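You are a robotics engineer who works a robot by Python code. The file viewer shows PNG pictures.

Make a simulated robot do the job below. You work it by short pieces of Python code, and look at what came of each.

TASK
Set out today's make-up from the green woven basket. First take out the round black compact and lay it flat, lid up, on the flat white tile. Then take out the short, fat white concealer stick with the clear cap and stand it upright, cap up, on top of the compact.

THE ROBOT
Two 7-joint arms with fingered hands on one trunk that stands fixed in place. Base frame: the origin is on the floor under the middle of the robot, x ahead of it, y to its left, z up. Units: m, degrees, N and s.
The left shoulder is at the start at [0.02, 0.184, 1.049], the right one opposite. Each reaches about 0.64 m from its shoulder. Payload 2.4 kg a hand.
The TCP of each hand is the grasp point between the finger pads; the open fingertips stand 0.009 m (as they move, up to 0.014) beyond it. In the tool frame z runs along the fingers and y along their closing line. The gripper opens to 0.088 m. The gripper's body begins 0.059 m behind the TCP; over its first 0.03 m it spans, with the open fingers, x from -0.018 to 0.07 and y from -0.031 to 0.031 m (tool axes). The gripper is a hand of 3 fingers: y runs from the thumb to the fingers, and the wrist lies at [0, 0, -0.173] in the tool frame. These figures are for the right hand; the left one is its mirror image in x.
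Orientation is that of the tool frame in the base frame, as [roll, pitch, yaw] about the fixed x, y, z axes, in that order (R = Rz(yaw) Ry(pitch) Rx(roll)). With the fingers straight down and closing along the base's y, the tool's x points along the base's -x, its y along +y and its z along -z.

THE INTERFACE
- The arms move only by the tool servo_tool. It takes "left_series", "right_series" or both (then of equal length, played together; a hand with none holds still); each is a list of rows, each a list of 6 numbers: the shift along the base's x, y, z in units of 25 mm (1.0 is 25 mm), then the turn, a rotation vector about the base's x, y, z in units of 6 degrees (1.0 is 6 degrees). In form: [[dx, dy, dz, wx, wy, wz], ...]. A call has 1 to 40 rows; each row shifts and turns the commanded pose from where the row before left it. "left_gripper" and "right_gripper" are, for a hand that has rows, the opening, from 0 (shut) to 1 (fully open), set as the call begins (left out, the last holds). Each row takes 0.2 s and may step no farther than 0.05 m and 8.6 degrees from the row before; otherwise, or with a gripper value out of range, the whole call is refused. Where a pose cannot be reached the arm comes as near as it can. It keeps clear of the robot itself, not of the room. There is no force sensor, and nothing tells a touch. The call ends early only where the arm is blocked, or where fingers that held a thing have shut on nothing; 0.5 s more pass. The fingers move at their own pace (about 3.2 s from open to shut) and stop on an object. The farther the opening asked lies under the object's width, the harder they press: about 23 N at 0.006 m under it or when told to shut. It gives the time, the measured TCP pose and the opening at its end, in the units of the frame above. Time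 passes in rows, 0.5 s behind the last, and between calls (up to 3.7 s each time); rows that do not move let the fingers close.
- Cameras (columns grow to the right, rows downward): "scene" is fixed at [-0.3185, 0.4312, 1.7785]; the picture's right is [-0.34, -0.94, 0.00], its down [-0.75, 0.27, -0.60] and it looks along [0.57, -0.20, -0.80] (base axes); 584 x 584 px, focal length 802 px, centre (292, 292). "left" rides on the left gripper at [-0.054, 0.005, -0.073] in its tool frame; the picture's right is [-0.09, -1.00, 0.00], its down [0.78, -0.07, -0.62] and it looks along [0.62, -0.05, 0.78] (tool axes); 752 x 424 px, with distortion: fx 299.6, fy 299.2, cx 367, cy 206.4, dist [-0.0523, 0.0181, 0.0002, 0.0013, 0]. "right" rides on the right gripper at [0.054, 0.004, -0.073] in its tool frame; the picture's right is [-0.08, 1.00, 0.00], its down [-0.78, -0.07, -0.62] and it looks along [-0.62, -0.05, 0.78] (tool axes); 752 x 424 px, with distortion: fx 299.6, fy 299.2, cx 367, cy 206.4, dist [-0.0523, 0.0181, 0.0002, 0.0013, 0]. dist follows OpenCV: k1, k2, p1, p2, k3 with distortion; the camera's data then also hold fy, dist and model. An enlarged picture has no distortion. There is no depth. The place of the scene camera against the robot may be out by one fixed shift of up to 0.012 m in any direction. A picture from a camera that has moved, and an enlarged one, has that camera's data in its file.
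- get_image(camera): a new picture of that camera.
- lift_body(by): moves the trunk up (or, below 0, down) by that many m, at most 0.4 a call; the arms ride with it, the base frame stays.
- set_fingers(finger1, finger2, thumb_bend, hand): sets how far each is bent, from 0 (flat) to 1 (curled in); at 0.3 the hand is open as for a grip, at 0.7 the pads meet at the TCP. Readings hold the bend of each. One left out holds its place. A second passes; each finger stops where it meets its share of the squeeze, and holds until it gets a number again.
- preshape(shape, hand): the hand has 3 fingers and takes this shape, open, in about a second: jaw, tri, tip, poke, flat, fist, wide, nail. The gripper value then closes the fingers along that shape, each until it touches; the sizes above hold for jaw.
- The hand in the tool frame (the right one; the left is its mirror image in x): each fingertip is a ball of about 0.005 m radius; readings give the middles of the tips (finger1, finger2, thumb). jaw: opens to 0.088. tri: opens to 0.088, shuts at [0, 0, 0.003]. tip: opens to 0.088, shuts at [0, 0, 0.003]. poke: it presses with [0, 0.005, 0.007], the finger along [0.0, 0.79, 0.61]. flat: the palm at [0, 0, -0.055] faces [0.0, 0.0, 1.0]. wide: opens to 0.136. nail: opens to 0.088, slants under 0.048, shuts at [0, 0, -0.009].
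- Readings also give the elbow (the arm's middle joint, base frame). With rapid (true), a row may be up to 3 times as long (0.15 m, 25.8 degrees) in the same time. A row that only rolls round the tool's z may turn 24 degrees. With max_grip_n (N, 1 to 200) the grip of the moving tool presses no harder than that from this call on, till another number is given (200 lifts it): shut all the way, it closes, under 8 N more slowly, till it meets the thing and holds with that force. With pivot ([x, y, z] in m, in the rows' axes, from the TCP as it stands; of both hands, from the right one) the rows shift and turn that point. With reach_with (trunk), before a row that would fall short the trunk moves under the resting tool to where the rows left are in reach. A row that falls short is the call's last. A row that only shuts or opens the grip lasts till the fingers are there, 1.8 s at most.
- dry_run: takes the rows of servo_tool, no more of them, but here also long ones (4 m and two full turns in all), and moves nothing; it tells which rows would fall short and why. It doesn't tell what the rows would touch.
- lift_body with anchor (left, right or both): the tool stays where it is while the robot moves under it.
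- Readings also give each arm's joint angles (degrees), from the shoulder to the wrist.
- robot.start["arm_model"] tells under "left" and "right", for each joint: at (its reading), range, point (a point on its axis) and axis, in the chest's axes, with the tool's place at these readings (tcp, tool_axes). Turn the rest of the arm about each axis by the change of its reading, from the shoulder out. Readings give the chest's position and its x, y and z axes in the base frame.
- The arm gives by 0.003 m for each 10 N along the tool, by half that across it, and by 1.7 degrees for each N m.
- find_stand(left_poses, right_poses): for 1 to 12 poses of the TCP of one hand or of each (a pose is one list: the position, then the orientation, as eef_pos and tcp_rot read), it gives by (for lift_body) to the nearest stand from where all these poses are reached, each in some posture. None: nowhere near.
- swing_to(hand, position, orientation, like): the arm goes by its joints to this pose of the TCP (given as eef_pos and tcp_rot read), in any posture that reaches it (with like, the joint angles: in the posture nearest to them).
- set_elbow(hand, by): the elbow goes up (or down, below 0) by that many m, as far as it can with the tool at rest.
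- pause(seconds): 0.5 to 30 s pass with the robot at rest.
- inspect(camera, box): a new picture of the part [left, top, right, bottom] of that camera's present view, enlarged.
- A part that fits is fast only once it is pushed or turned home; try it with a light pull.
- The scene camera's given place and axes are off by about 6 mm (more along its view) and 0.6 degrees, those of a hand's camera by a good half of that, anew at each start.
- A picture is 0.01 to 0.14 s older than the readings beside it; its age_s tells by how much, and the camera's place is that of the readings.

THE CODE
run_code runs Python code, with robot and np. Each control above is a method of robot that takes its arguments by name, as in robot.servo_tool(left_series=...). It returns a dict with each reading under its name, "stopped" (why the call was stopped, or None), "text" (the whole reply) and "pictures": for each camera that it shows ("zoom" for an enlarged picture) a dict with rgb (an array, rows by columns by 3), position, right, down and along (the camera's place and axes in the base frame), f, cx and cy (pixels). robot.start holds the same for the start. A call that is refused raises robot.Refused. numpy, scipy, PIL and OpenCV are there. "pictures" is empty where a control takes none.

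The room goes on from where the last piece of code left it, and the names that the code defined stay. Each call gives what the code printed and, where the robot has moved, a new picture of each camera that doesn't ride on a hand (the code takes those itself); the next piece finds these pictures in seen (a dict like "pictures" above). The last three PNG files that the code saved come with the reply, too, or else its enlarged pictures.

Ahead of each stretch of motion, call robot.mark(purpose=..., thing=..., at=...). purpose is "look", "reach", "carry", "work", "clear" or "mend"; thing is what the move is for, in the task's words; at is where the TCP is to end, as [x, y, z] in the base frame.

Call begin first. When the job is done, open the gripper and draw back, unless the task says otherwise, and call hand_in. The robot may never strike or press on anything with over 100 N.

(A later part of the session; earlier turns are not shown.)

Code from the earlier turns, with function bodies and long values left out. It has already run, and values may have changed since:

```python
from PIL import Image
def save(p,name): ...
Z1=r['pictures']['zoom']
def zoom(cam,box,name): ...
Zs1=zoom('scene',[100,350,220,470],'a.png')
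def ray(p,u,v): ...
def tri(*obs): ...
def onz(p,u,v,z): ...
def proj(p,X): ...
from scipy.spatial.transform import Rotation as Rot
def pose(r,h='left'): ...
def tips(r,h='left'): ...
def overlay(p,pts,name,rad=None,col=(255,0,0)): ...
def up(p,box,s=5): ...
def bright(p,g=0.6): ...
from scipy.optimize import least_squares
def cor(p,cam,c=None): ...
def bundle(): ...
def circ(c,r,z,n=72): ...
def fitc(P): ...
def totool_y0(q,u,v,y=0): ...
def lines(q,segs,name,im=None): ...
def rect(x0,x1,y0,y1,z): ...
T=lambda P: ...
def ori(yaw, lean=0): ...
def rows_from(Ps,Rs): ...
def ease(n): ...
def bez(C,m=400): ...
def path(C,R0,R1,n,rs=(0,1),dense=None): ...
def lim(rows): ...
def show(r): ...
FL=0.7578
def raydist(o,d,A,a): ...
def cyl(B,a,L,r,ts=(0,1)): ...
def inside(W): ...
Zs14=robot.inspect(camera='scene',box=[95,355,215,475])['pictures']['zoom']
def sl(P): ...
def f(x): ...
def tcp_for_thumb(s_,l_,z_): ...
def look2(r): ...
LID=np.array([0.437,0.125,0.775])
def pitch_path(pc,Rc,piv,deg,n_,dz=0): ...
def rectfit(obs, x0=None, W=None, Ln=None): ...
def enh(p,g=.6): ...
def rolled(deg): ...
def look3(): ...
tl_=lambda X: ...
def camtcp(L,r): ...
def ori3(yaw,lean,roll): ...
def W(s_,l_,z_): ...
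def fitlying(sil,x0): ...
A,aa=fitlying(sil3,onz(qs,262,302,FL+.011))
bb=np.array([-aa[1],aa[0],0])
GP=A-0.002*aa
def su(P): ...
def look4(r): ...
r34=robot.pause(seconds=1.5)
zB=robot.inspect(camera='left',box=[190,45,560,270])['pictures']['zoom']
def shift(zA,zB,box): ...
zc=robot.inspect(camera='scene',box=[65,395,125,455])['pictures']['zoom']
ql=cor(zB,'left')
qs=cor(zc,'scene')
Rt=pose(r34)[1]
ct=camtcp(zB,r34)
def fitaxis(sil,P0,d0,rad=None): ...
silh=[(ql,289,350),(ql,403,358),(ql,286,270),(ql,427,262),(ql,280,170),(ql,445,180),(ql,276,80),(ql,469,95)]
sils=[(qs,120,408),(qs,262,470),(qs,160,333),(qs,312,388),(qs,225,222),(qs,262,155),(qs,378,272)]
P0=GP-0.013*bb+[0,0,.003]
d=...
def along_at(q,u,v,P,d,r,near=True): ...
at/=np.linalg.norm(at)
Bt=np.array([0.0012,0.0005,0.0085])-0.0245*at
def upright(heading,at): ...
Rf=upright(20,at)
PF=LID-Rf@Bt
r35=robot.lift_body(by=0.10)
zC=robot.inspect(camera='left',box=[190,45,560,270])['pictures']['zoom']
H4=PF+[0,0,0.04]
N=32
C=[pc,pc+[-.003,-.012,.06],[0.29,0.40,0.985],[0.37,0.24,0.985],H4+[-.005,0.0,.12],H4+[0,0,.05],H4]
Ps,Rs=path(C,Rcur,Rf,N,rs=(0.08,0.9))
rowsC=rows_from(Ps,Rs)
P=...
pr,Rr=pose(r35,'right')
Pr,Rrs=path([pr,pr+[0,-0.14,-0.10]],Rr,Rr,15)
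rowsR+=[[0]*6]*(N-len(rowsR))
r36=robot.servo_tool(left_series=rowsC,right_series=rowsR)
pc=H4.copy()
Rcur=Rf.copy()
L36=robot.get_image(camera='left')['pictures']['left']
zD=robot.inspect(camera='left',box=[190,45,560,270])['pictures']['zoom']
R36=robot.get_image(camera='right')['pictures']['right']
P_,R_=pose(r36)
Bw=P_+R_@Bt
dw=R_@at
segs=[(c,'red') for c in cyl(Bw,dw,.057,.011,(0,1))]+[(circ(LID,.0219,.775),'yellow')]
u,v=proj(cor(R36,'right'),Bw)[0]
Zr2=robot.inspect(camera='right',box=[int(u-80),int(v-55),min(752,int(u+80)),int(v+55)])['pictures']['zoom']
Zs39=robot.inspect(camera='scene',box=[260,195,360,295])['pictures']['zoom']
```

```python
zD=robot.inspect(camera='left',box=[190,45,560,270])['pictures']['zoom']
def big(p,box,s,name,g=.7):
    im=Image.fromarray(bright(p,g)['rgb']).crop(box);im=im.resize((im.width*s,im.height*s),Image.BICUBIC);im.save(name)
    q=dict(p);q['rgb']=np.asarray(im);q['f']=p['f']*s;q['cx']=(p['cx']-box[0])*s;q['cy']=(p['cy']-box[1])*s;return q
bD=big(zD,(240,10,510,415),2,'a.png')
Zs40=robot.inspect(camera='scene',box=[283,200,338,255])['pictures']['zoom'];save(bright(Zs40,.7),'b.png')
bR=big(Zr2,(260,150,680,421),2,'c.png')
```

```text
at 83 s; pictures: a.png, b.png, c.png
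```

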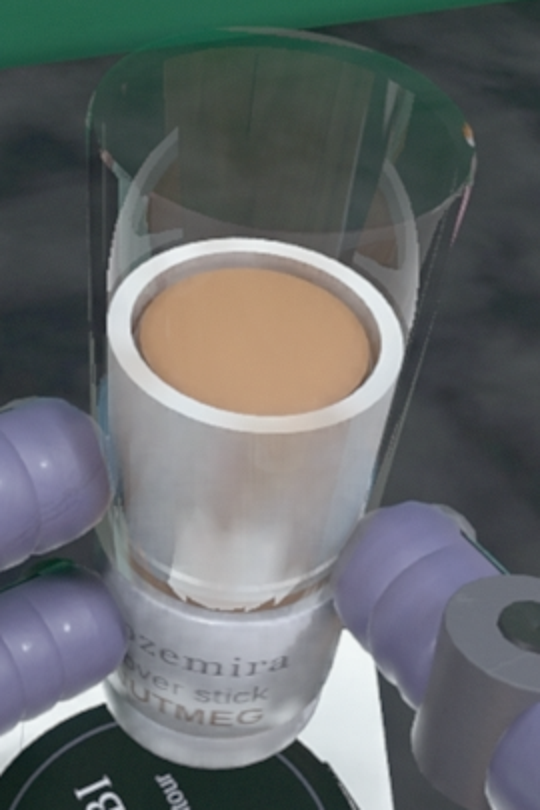

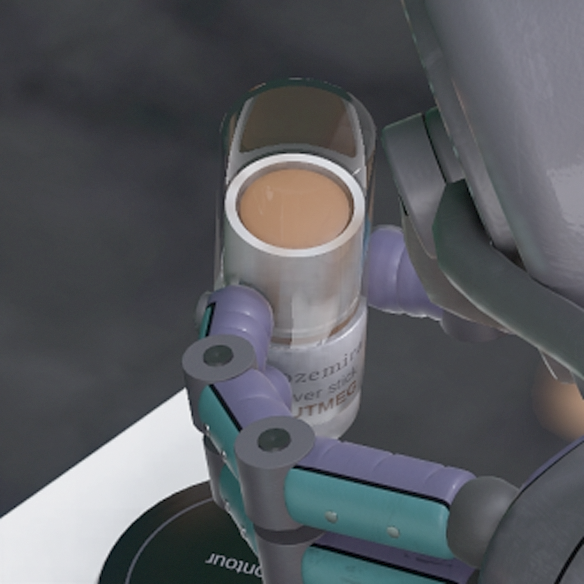

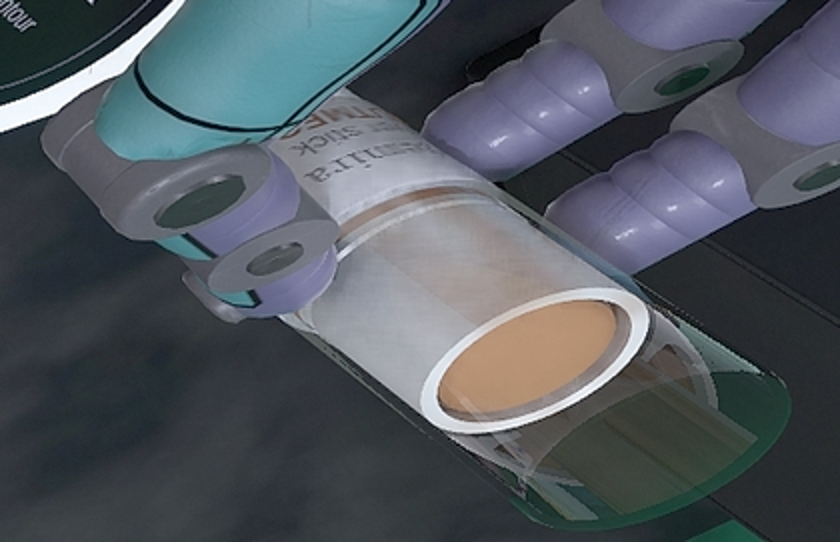

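```python
def shifted(q,d):q=dict(q);q['position']=q['position']+d;return q
def circ_res(q,u,v,Cc,d,r):
    o,dd=ray(q,u,v);X=o+dd*((Cc-o)@d)/(dd@d);return np.linalg.norm(X-Cc)-r
def fitstick(OB,B_0):
    def un(x):
        d=np.array([x[3],x[4],1]);return x[:3],d/np.linalg.norm(d)
    def f(x):
        B,d=un(x);h1,r1,r,Lc,h0=x[5:10];off={'left':np.zeros(3),'scene':x[10:13],'right':x[13:16]};lid=x[16:19];res=[]
        for p,cam,kind,pts in OB:
            q=shifted(cor(p,cam),off[cam]);sg=.00015 if cam=='left' else .0002
            for u,v in pts:
                if kind=='sleeve':e=circ_res(q,u,v,B+h1*d,d,r1)
                elif kind=='base':e=circ_res(q,u,v,B,d,r-.0003)
                elif kind=='top':e=circ_res(q,u,v,B+Lc*d,d,r-.0003)*.6
                elif kind=='body':e=circ_res(q,u,v,B+h0*d,d,r-.0002)*.6
                elif kind=='sil':e=raydist(*ray(q,u,v),B,d)-r
                elif kind=='lid':e=circ_res(q,u,v,lid,np.array([0,0,1.]),x[19])*.5
                res.append(e/sg)
        return np.array(res+list(x[10:16]/.002)+[(x[19]-.0219)/.0002])
    s=least_squares(f,[*B_0,0,0,.043,.0095,.011,.057,.024]+[0]*6+[*LID,.0219],x_scale=.001)
    sd=np.sqrt(np.diag(np.linalg.inv(s.jac.T@s.jac)));B,d=un(s.x)
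    print('base',B.round(4),'tilt deg',np.degrees(s.x[3:5]).round(2),np.degrees(sd[3:5]).round(2),'dims',s.x[5:10].round(4),'\noff',s.x[10:16].round(4),'lid',s.x[16:20].round(4),'rms',np.sqrt((s.fun**2).mean()).round(2),'base-lid',(B-s.x[16:19]).round(4))
    return B,d,s.x[16:19],s
OB=[(bD,'left','sleeve',[(107,325),(250,238),(404,345),(260,432),(150,265),(365,282),(365,405),(145,392)]),
(bD,'left','base',[(205,769),(140,749),(275,757)]),
(bD,'left','sil',[(87,130),(92,400),(476,170),(385,495),(106,690),(337,660)]),
(bD,'left','top',[(265,29),(130,60),(420,72)]),(bD,'left','body',[(220,614),(140,585),(300,606)]),
(Zs40,'scene','sleeve',[(225,205),(295,153),(365,205),(295,257)]),(Zs40,'scene','top',[(298,78),(225,115),(372,120)]),
(Zs40,'scene','sil',[(215,270),(220,150),(375,150),(367,310),(361,400)]),(Zs40,'scene','base',[(335,440),(353,422)]),(Zs40,'scene','body',[(300,349),(345,334)]),
(bR,'right','sleeve',[(422,400),(650,315),(540,296),(535,423),(470,433),(600,287)]),
(bR,'right','sil',[(350,90),(495,185),(640,280),(770,375),(285,320),(400,408),(500,490)]),(bR,'right','top',[(791,410),(700,500),(580,530)]),
(Zr2,'right','lid',[(182,165),(225,198),(365,85),(320,55)]),(Zs39,'scene','lid',[(203,360),(278,423),(335,402),(225,317)]),
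(L36,'left','lid',[(301,284),(347,329),(393,290),(315,254),(315,316),(380,316)])]
Bf,df,lidf,s=fitstick(OB,Bw)
print(np.round(s.fun,1))
lines(cor(bright(L36,.7),'left'),[(c,'red') for c in cyl(Bf,df,s.x[8],s.x[7],(0,1))]+[(circ(lidf,.0219,lidf[2]),'yellow')],'a.png')
zE=robot.inspect(camera='left',box=[250,220,450,350])['pictures']['zoom'];lines(cor(bright(zE,.6),'left'),[(circ(lidf,.0219,lidf[2])[::6][i:i+1].repeat(2,0),'yellow') for i in range(12)],'b.png')
```

```text
base [0.4374 0.1239 0.8199] tilt deg [ 0.16 -0.59] [0.21 0.12] dims [0.0427 0.01   0.0111 0.0576 0.0242] 
off [-0.0004  0.0006  0.0006  0.0007  0.0032 -0.0008] lid [0.4356 0.1266 0.7764 0.0217] rms 0.96 base-lid [ 0.0018 -0.0027  0.0435]
[ 0.9  1.3 -0.  -0.5 -1.7 -1.6 -1.9  0.3 -0.7  3.1 -0.3 -0.2  1.1  1.1
  1.2 -2.   0.2 -0.3 -1.2  1.  -1.2  0.2 -1.1  0.2  0.2  0.4  0.6  0.
  0.5  0.3 -0.  -0.3 -0.4  0.8  0.3 -1.7 -0.3  1.2  1.3  0.1 -0.2  1.5
  1.6  0.1 -0.1 -0.3  0.3  0.8 -2.2 -0.1 -1.2 -0.1 -0.5  0.3  0.1  0.7
 -0.6  0.9  0.9 -1.1  0.9 -2.4 -0.3 -0.1  0.1 -0.1  0.2 -0.8  0.2 -0.2
  0.3  0.3  0.4  1.6 -0.4 -0.8]
at 83 s; pictures: a.png, b.png
```

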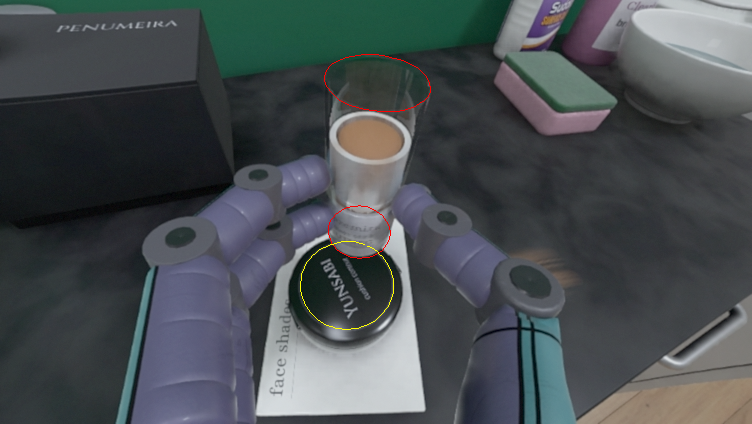

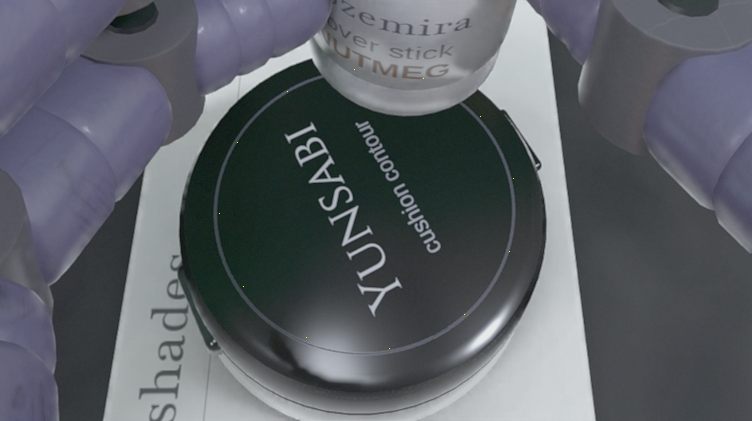

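```python
Q=Rot.from_rotvec(np.radians([-0.5,-0.15,0])).as_matrix()
rel=Bf-camtcp(L36,r36)
U=pc+rel-Q@rel+np.array([-0.0016,0.0025,-0.0415]);Rn=Q@Rcur
robot.mark(purpose='carry',thing='white concealer stick',at=[float(x) for x in U-[0,0,.002]])
Ps,Rs=path([pc,U+[0,0,.02],U],Rcur,Rn,9,rs=(0,.6));r37=robot.servo_tool(left_series=rows_from(Ps,Rs));pc=U.copy();Rcur=Rn;show(r37);print(pc)
L37=robot.get_image(camera='left')['pictures']['left'];print(camtcp(L37,r37))
zF=robot.inspect(camera='left',box=[250,170,470,310])['pictures']['zoom'];save(bright(zF,.6),'a.png')
Zr3=robot.inspect(camera='right',box=[570,118,690,186])['pictures']['zoom'];save(bright(Zr3,.6),'b.png')
Zs41=robot.inspect(camera='scene',box=[280,218,340,278])['pictures']['zoom'];save(bright(Zs41,.6),'c.png')
```

```text
stopped None
time_s 85.1
left_eef_pos [0.4256, 0.1254, 0.8028]
left_tcp_rot [-178.2, 76.1, -157.9]
left_width 0.0171
left_bend [0.63, 0.64, 0.62]
left_fingertips [[-0.0073, 0.0135, 0.0038], [0.0083, 0.0124, 0.0034], [-0.0004, -0.0147, 0.0026]]
left_joint angles [72.0, -9.9, 15.2, 67.9, 27.8, 80.8, 72.9]
left_elbow [0.2375, 0.137, 1.0494]
chest position [-0.0002, 0.0003, 1.149]
[0.42802316 0.12450675 0.80120417]
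[0.42790595 0.12375423 0.80179104]
at 85 s; pictures: scene, a.png, b.png, c.png
```

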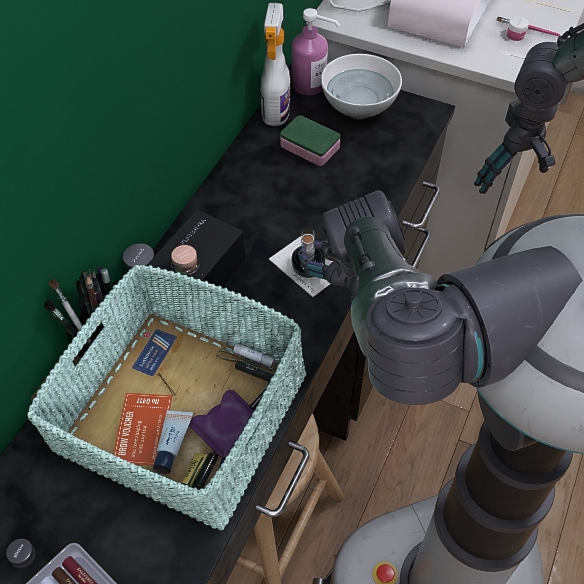

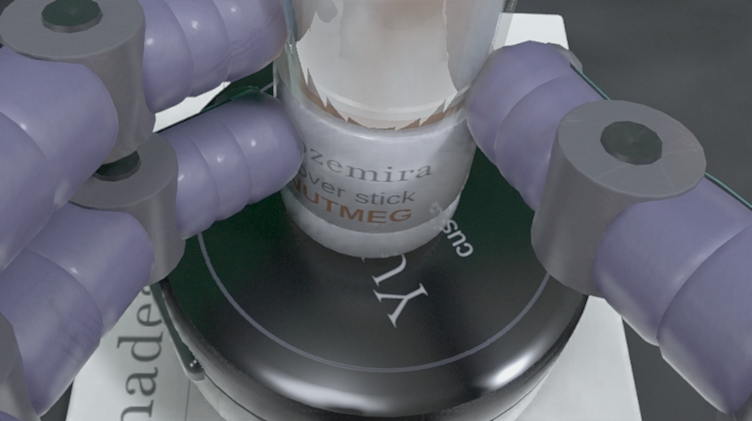

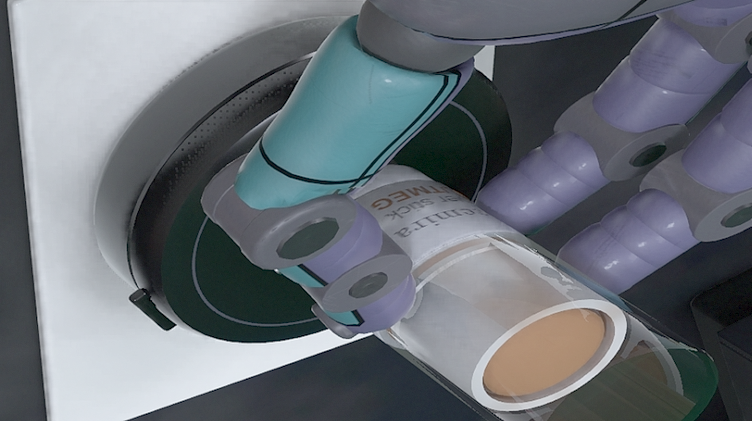

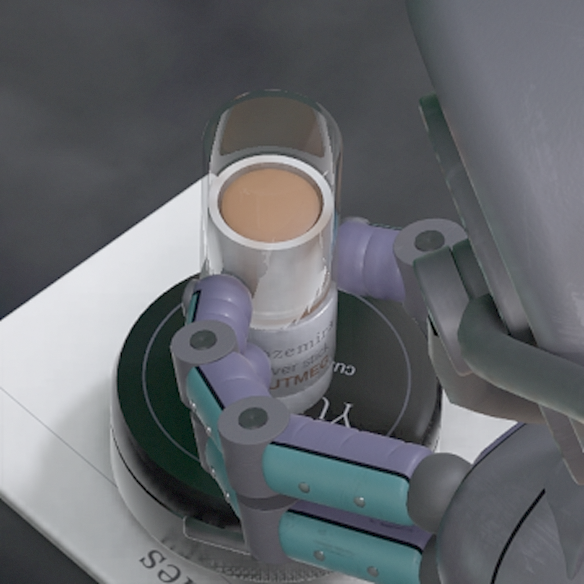

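```python
bD2=dict(bD)
for k in ('position','right','down','along'):bD2[k]=L37[k]
zG=robot.inspect(camera='left',box=[190,45,560,270])['pictures']['zoom'];print('in-hand shift',shift(zD,zG,(300,310,390,380)),shift(zD,zG,(290,120,450,240)))
OB2=[(bD2,)+o[1:] for o in OB[:5]]+[
(zF,'left','lid',[(202,242),(230,305),(290,352),(370,370),(450,360),(510,325),(546,280)]),
(Zs41,'scene','sleeve',[(209,203),(272,155),(334,203),(272,250)]),(Zs41,'scene','lid',[(143,375),(410,385),(165,315),(380,315),(175,445),(397,428)]),
(Zr3,'right','sleeve',[(472,385),(627,325),(585,300),(515,411),(530,313),(575,391)]),
(Zr3,'right','lid',[(193,265),(220,312),(275,325),(485,150),(465,112),(205,222)])]
Bf2,df2,lid2,s=fitstick(OB2,Bf-[0,0,.042])
```

```text
in-hand shift [-1.31 -0.39] [-1.97 -0.68]
base [0.4365 0.1272 0.7762] tilt deg [-0.93 -0.12] [0.42 0.18] dims [0.044  0.0099 0.0112 0.0589 0.0256] 
off [-0.0002 -0.0002 -0.0001  0.0002  0.0014 -0.0008] lid [0.4353 0.1256 0.7756 0.0221] rms 0.95 base-lid [0.0013 0.0015 0.0007]
at 85 s; pictures: 211_zoom.png
```

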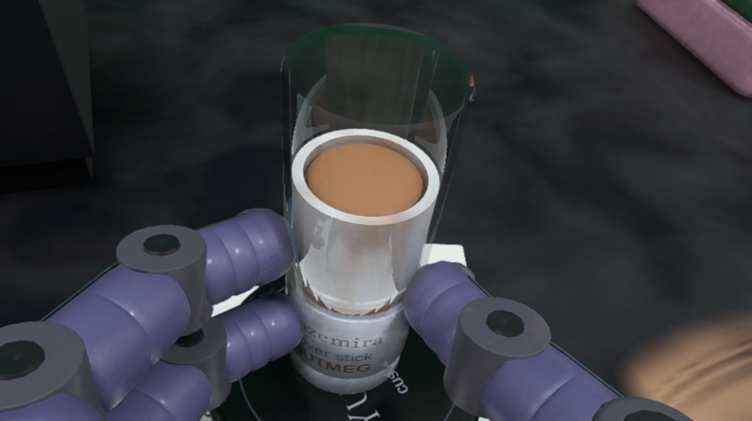

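```python
U=pc+[0,0,-0.0021]
Ps,Rs=path([pc,U],Rcur,Rcur,3);r38=robot.servo_tool(left_series=rows_from(Ps,Rs));pc=U.copy();show(r38)
zH=robot.inspect(camera='left',box=[190,45,560,270])['pictures']['zoom'];print('in-hand shift',shift(zG,zH,(300,310,390,380)),shift(zG,zH,(290,120,450,240)))
zF2=robot.inspect(camera='left',box=[250,170,470,310])['pictures']['zoom'];print('lid shift',shift(zF,zF2,(340,275,460,395)))
Zr4=robot.inspect(camera='right',box=[570,118,690,186])['pictures']['zoom']
print('right: sleeve',shift(Zr3,Zr4,(470,290,630,418)),'palm',shift(Zr3,Zr4,(340,0,500,120)),'compact',shift(Zr3,Zr4,(90,200,218,360)),'1mm=',proj(cor(Zr3,'right'),Bf2+[0,0,.042])-proj(cor(Zr3,'right'),Bf2+[0,0,.043]))
Image.fromarray(np.vstack([bright(z,.6)['rgb'] for z in (zF,zF2)])).save('a.png')
```

```text
stopped None
time_s 86.1
left_eef_pos [0.4277, 0.1252, 0.8004]
left_tcp_rot [-178.1, 76.1, -157.8]
left_width 0.0171
left_bend [0.63, 0.64, 0.62]
left_fingertips [[-0.0073, 0.0135, 0.0038], [0.0083, 0.0124, 0.0034], [-0.0004, -0.0147, 0.0026]]
left_joint angles [71.6, -9.9, 15.2, 67.4, 27.7, 80.7, 72.9]
left_elbow [0.2373, 0.1346, 1.0503]
chest position [-0.0002, 0.0003, 1.149]
in-hand shift [ 0.05 -0.  ] [ 0.02 -0.02]
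lid shift [ 0.4  -0.11]
right: sleeve [-4.17 -6.29] palm [-4.63 -5.67] compact [0.05 0.06] 1mm= [[-5.0614085  -3.49408358]]
at 86 s; pictures: scene, a.png
```

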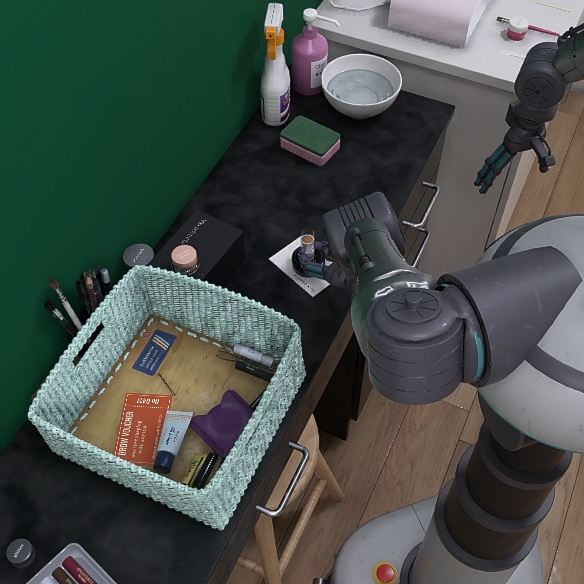

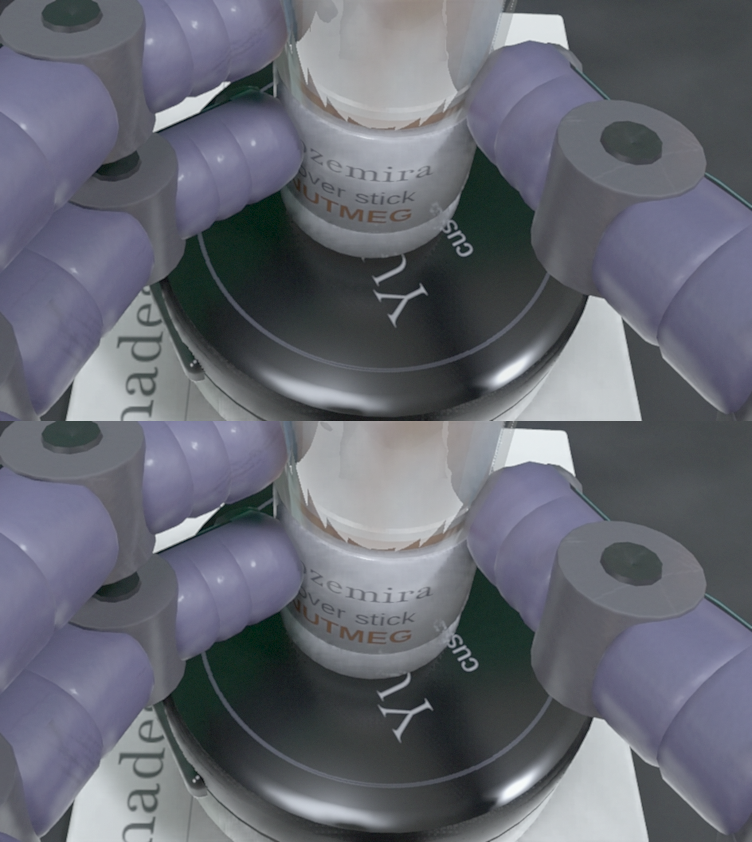

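```python
U=pc+[0,0,-0.0015]
Ps,Rs=path([pc,U],Rcur,Rcur,3);r39=robot.servo_tool(left_series=rows_from(Ps,Rs));pc=U.copy();show(r39)
zI=robot.inspect(camera='left',box=[190,45,560,270])['pictures']['zoom'];print('in-hand shift',shift(zH,zI,(300,310,390,380)),shift(zH,zI,(290,120,450,240)))
zF3=robot.inspect(camera='left',box=[250,170,470,310])['pictures']['zoom']
Zr5=robot.inspect(camera='right',box=[570,118,690,186])['pictures']['zoom']
print('right: sleeve',shift(Zr4,Zr5,(470,290,630,418)),'palm',shift(Zr4,Zr5,(340,0,500,120)),'compact',shift(Zr4,Zr5,(90,200,218,360)))
Image.fromarray(np.vstack([bright(z,.6)['rgb'] for z in (zF2,zF3)])).save('a.png')
Zs42=robot.inspect(camera='scene',box=[280,218,340,278])['pictures']['zoom'];save(bright(Zs42,.6),'b.png')
```

```text
stopped None
time_s 86.9
left_eef_pos [0.4271, 0.1251, 0.7991]
left_tcp_rot [-178.2, 76.3, -157.8]
left_width 0.017
left_bend [0.63, 0.64, 0.63]
left_fingertips [[-0.0073, 0.0135, 0.0038], [0.0083, 0.0124, 0.0034], [-0.0004, -0.0147, 0.0026]]
left_joint angles [71.0, -10.0, 15.1, 66.7, 27.7, 80.7, 72.8]
left_elbow [0.2321, 0.1388, 1.0475]
chest position [-0.0003, 0.0002, 1.149]
in-hand shift [ 0.5  -4.29] [-0.77 -5.78]
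right: sleeve [-7.62 -6.1 ] palm [-14.54  -8.14] compact [-0.65 -0.16]
at 87 s; pictures: scene, a.png, b.png
```

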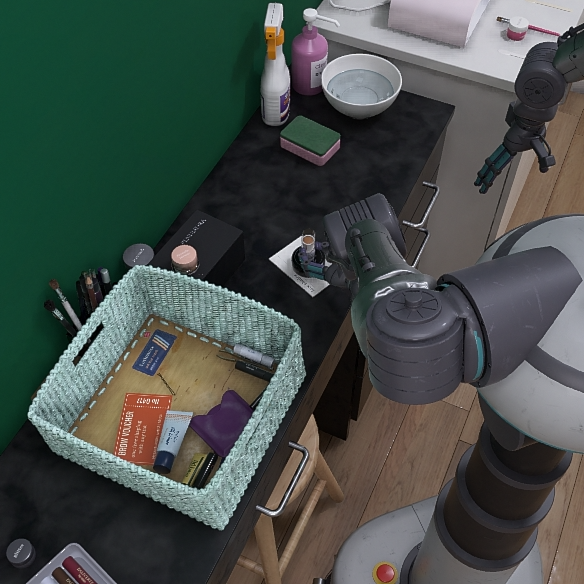

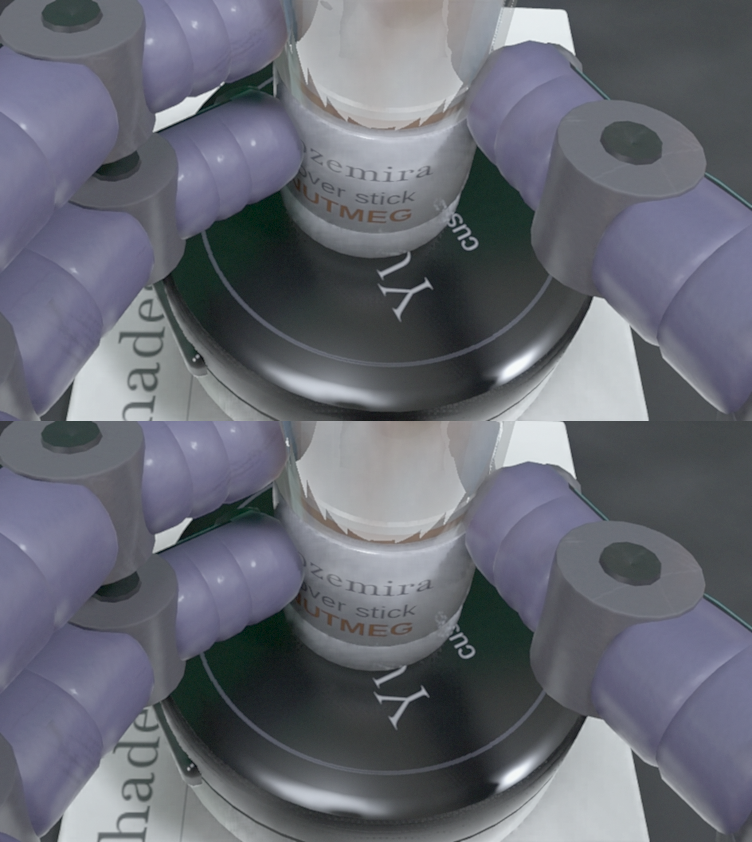

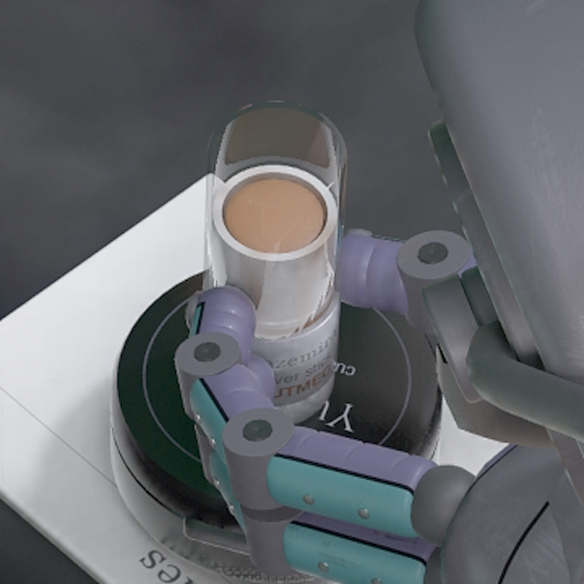

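```python
END=pc-0.05*Rcur[:,2]+[0,0,0.09]
robot.mark(purpose='clear',thing='white concealer stick',at=[float(x) for x in END])
r40=robot.servo_tool(left_series=[[0]*6],left_gripper=0.6);show(r40)
L40=robot.get_image(camera='left')['pictures']['left'];save(bright(L40,.7),'a.png')
Ps,Rs=path([pc,pc-0.04*Rcur[:,2]+[0,0,.01],END],Rcur,Rcur,10);rowsE=rows_from(Ps,Rs);print(END,lim(rowsE),END-0.173*Rcur[:,2])
print(robot.dry_run(left_series=rowsE)['text'])
```

```text
stopped None
time_s 88.6
left_eef_pos [0.4264, 0.126, 0.7991]
left_tcp_rot [-178.1, 76.2, -157.9]
left_width 0.0527
left_bend [0.46, 0.46, 0.47]
left_fingertips [[-0.0077, 0.0326, 0.0036], [0.0078, 0.0307, 0.0033], [0.0001, -0.0316, 0.0024]]
left_joint angles [70.9, -10.0, 15.1, 66.6, 27.7, 80.6, 72.8]
left_elbow [0.2356, 0.1377, 1.0458]
chest position [-0.0002, 0.0003, 1.149]
[0.38237584 0.10796971 0.89955609] (np.float64(14.2), np.float64(0.0)) [0.22443612 0.05075153 0.94090975]
every row is in reach
left fingertips at the last pose, as now bent (base frame): [[0.375, 0.14, 0.907], [0.373, 0.138, 0.891], [0.395, 0.079, 0.9]]
at 89 s; pictures: scene, a.png
```

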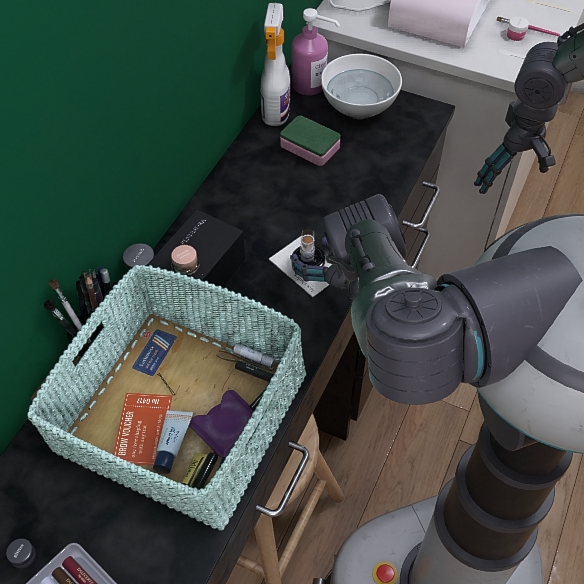

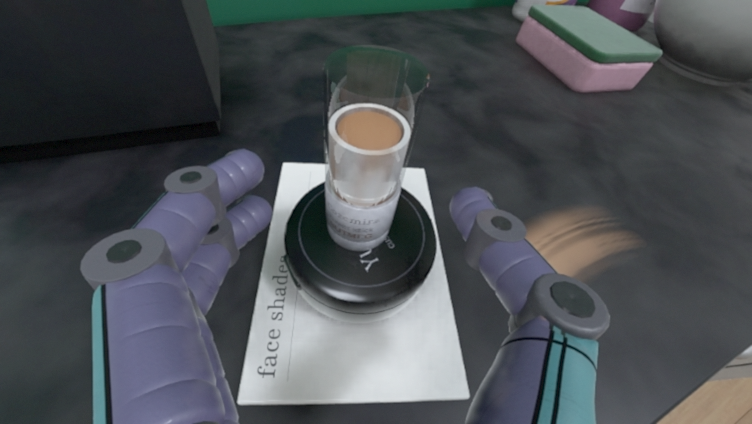

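```python
r41=robot.servo_tool(left_series=rowsE,left_gripper=1.0);show(r41)
Zs43=robot.inspect(camera='scene',box=[260,205,360,305])['pictures']['zoom'];save(bright(Zs43,.7),'a.png')
Z1b=robot.inspect(camera='scene',box=[20,250,320,550])['pictures']['zoom']
Image.fromarray(np.hstack([Z1['rgb'],Z1b['rgb']]).astype('uint8')).save('b.png')
Zs44=robot.inspect(camera='scene',box=[95,355,215,475])['pictures']['zoom']
Image.fromarray(np.hstack([bright(Zs14,.7)['rgb'],bright(Zs44,.7)['rgb']])).save('c.png')
```

```text
stopped None
time_s 91.0
left_eef_pos [0.3795, 0.1094, 0.8993]
left_tcp_rot [-178.2, 76.2, -157.9]
left_width 0.0883
left_bend [0.3, 0.3, 0.25]
left_fingertips [[-0.0078, 0.0489, 0.0042], [0.0082, 0.049, 0.0044], [0.0002, -0.0499, 0.0032]]
left_joint angles [95.3, -10.3, 23.8, 106.0, 35.6, 97.4, 77.5]
left_elbow [0.2528, 0.1295, 1.1474]
chest position [-0.0006, -0.0006, 1.1482]
at 91 s; pictures: scene, a.png, b.png, c.png
```

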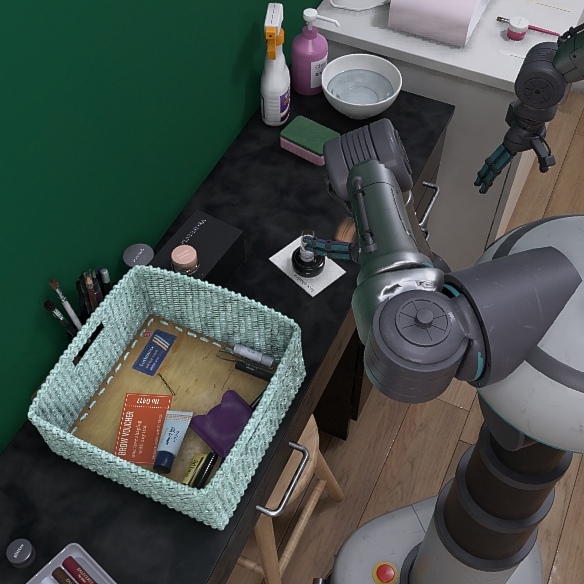

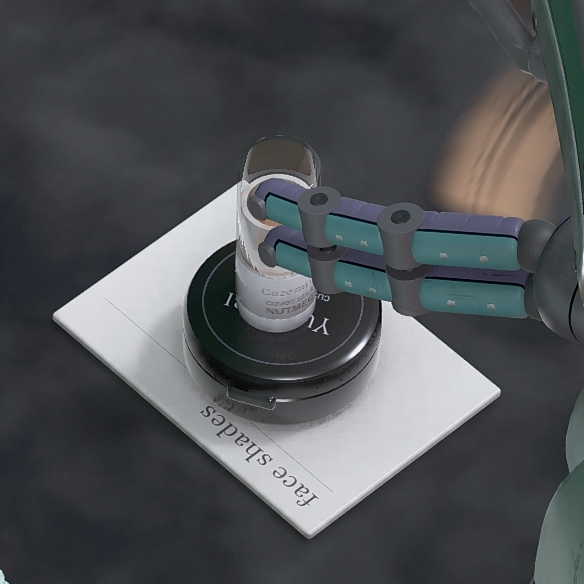

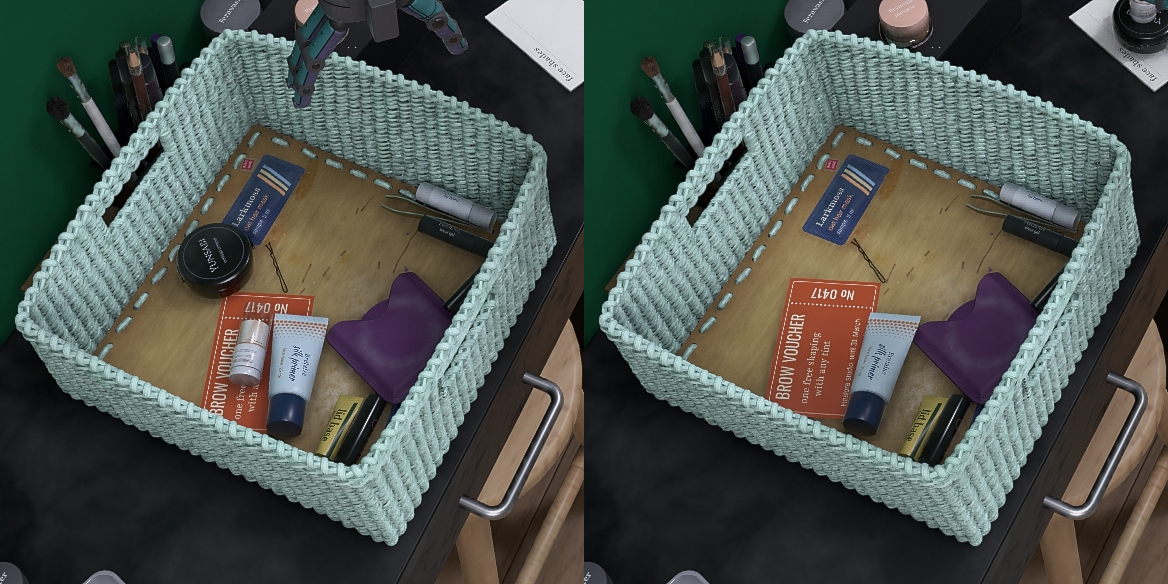

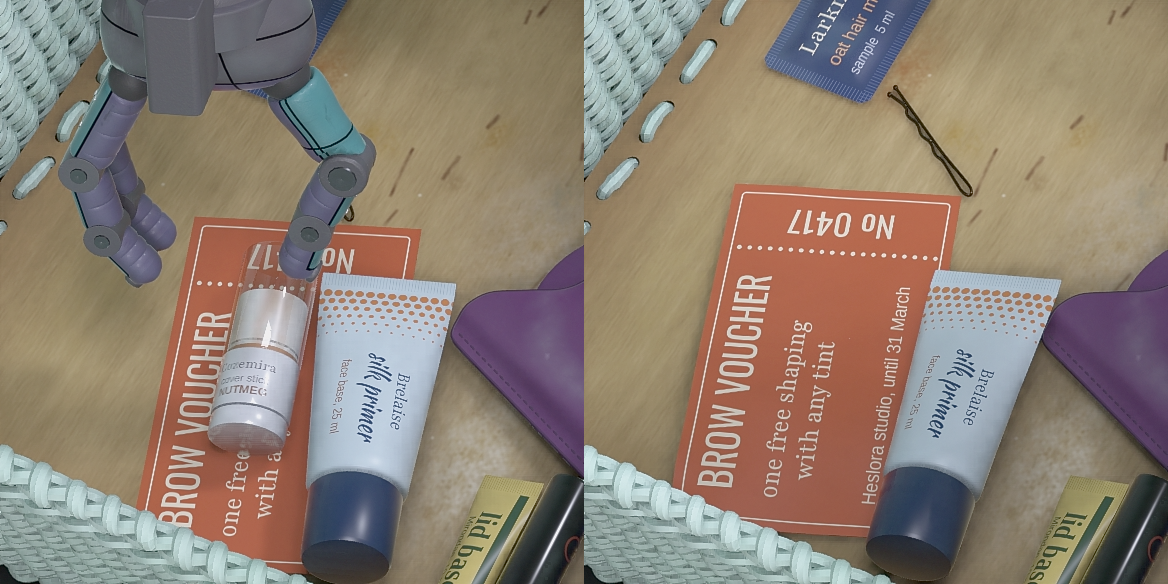

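```python
q0=cor(Zs14,'scene');q1=cor(Zs44,'scene');qa=cor(Zs1,'scene')
def cmpseg(nm,qA,pa,qB,pb,z):
    A_=[onz(qA,u,v,FL+zz) for (u,v),zz in zip(pa,z)];B_=[onz(qB,u,v,FL+zz) for (u,v),zz in zip(pb,z)]
    an=lambda P:np.degrees(np.arctan2(*(P[1]-P[0])[1::-1]))
    print(nm,'shift mm',round(1000*np.linalg.norm(np.mean(A_,0)-np.mean(B_,0)),1),'turn',round(an(B_)-an(A_),1))
cmpseg('voucher',q0,[(195,217),(421,229)],q1,[(151,184),(377,197)],[0,0])
cmpseg('primer',q0,[(346,562),(390,278)],q1,[(326,555),(414,274)],[.0125,.005])
cmpseg('pin',qa,[(325,245),(281,122)],q1,[(386,195),(308,89)],[0,0])
cmpseg('pouch',q0,[(451,335),(535,288)],q1,[(458,337),(541,287)],[.004,.004])
save(bright(robot.inspect(camera='right',box=[565,108,715,193])['pictures']['zoom'],.6),'a.png')
save(bright(robot.get_image(camera='left')['pictures']['left'],.7),'b.png')
```

```text
voucher shift mm 17.8 turn -0.3
primer shift mm 1.8 turn -7.8
pin shift mm 7.9 turn 14.1
pouch shift mm 1.9 turn 2.0
at 91 s; pictures: a.png, b.png
```

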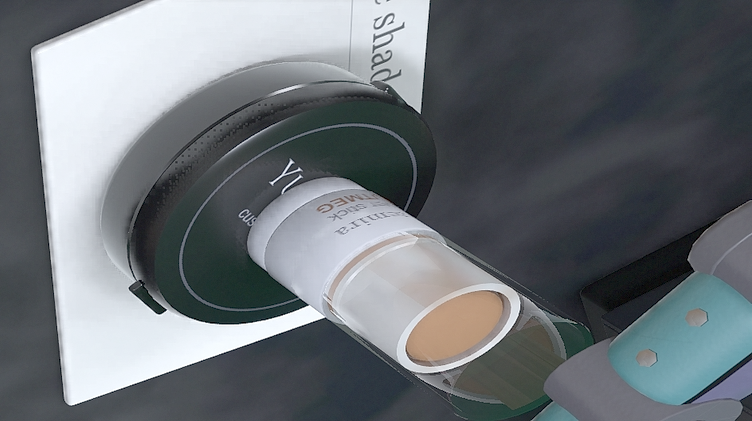

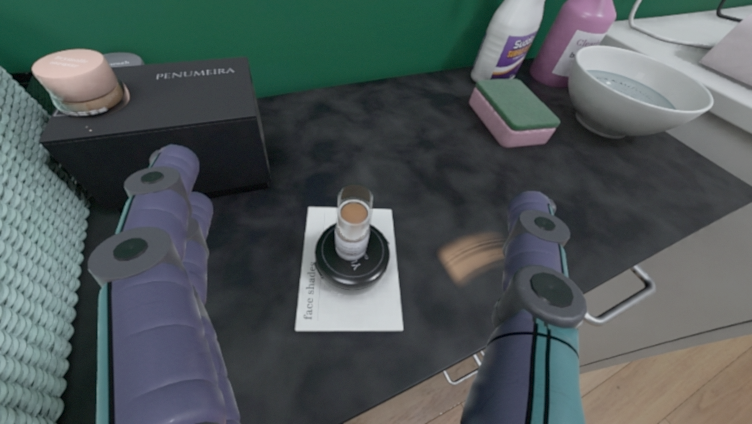

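Request:
hand_in()

```text
Handed in.
```

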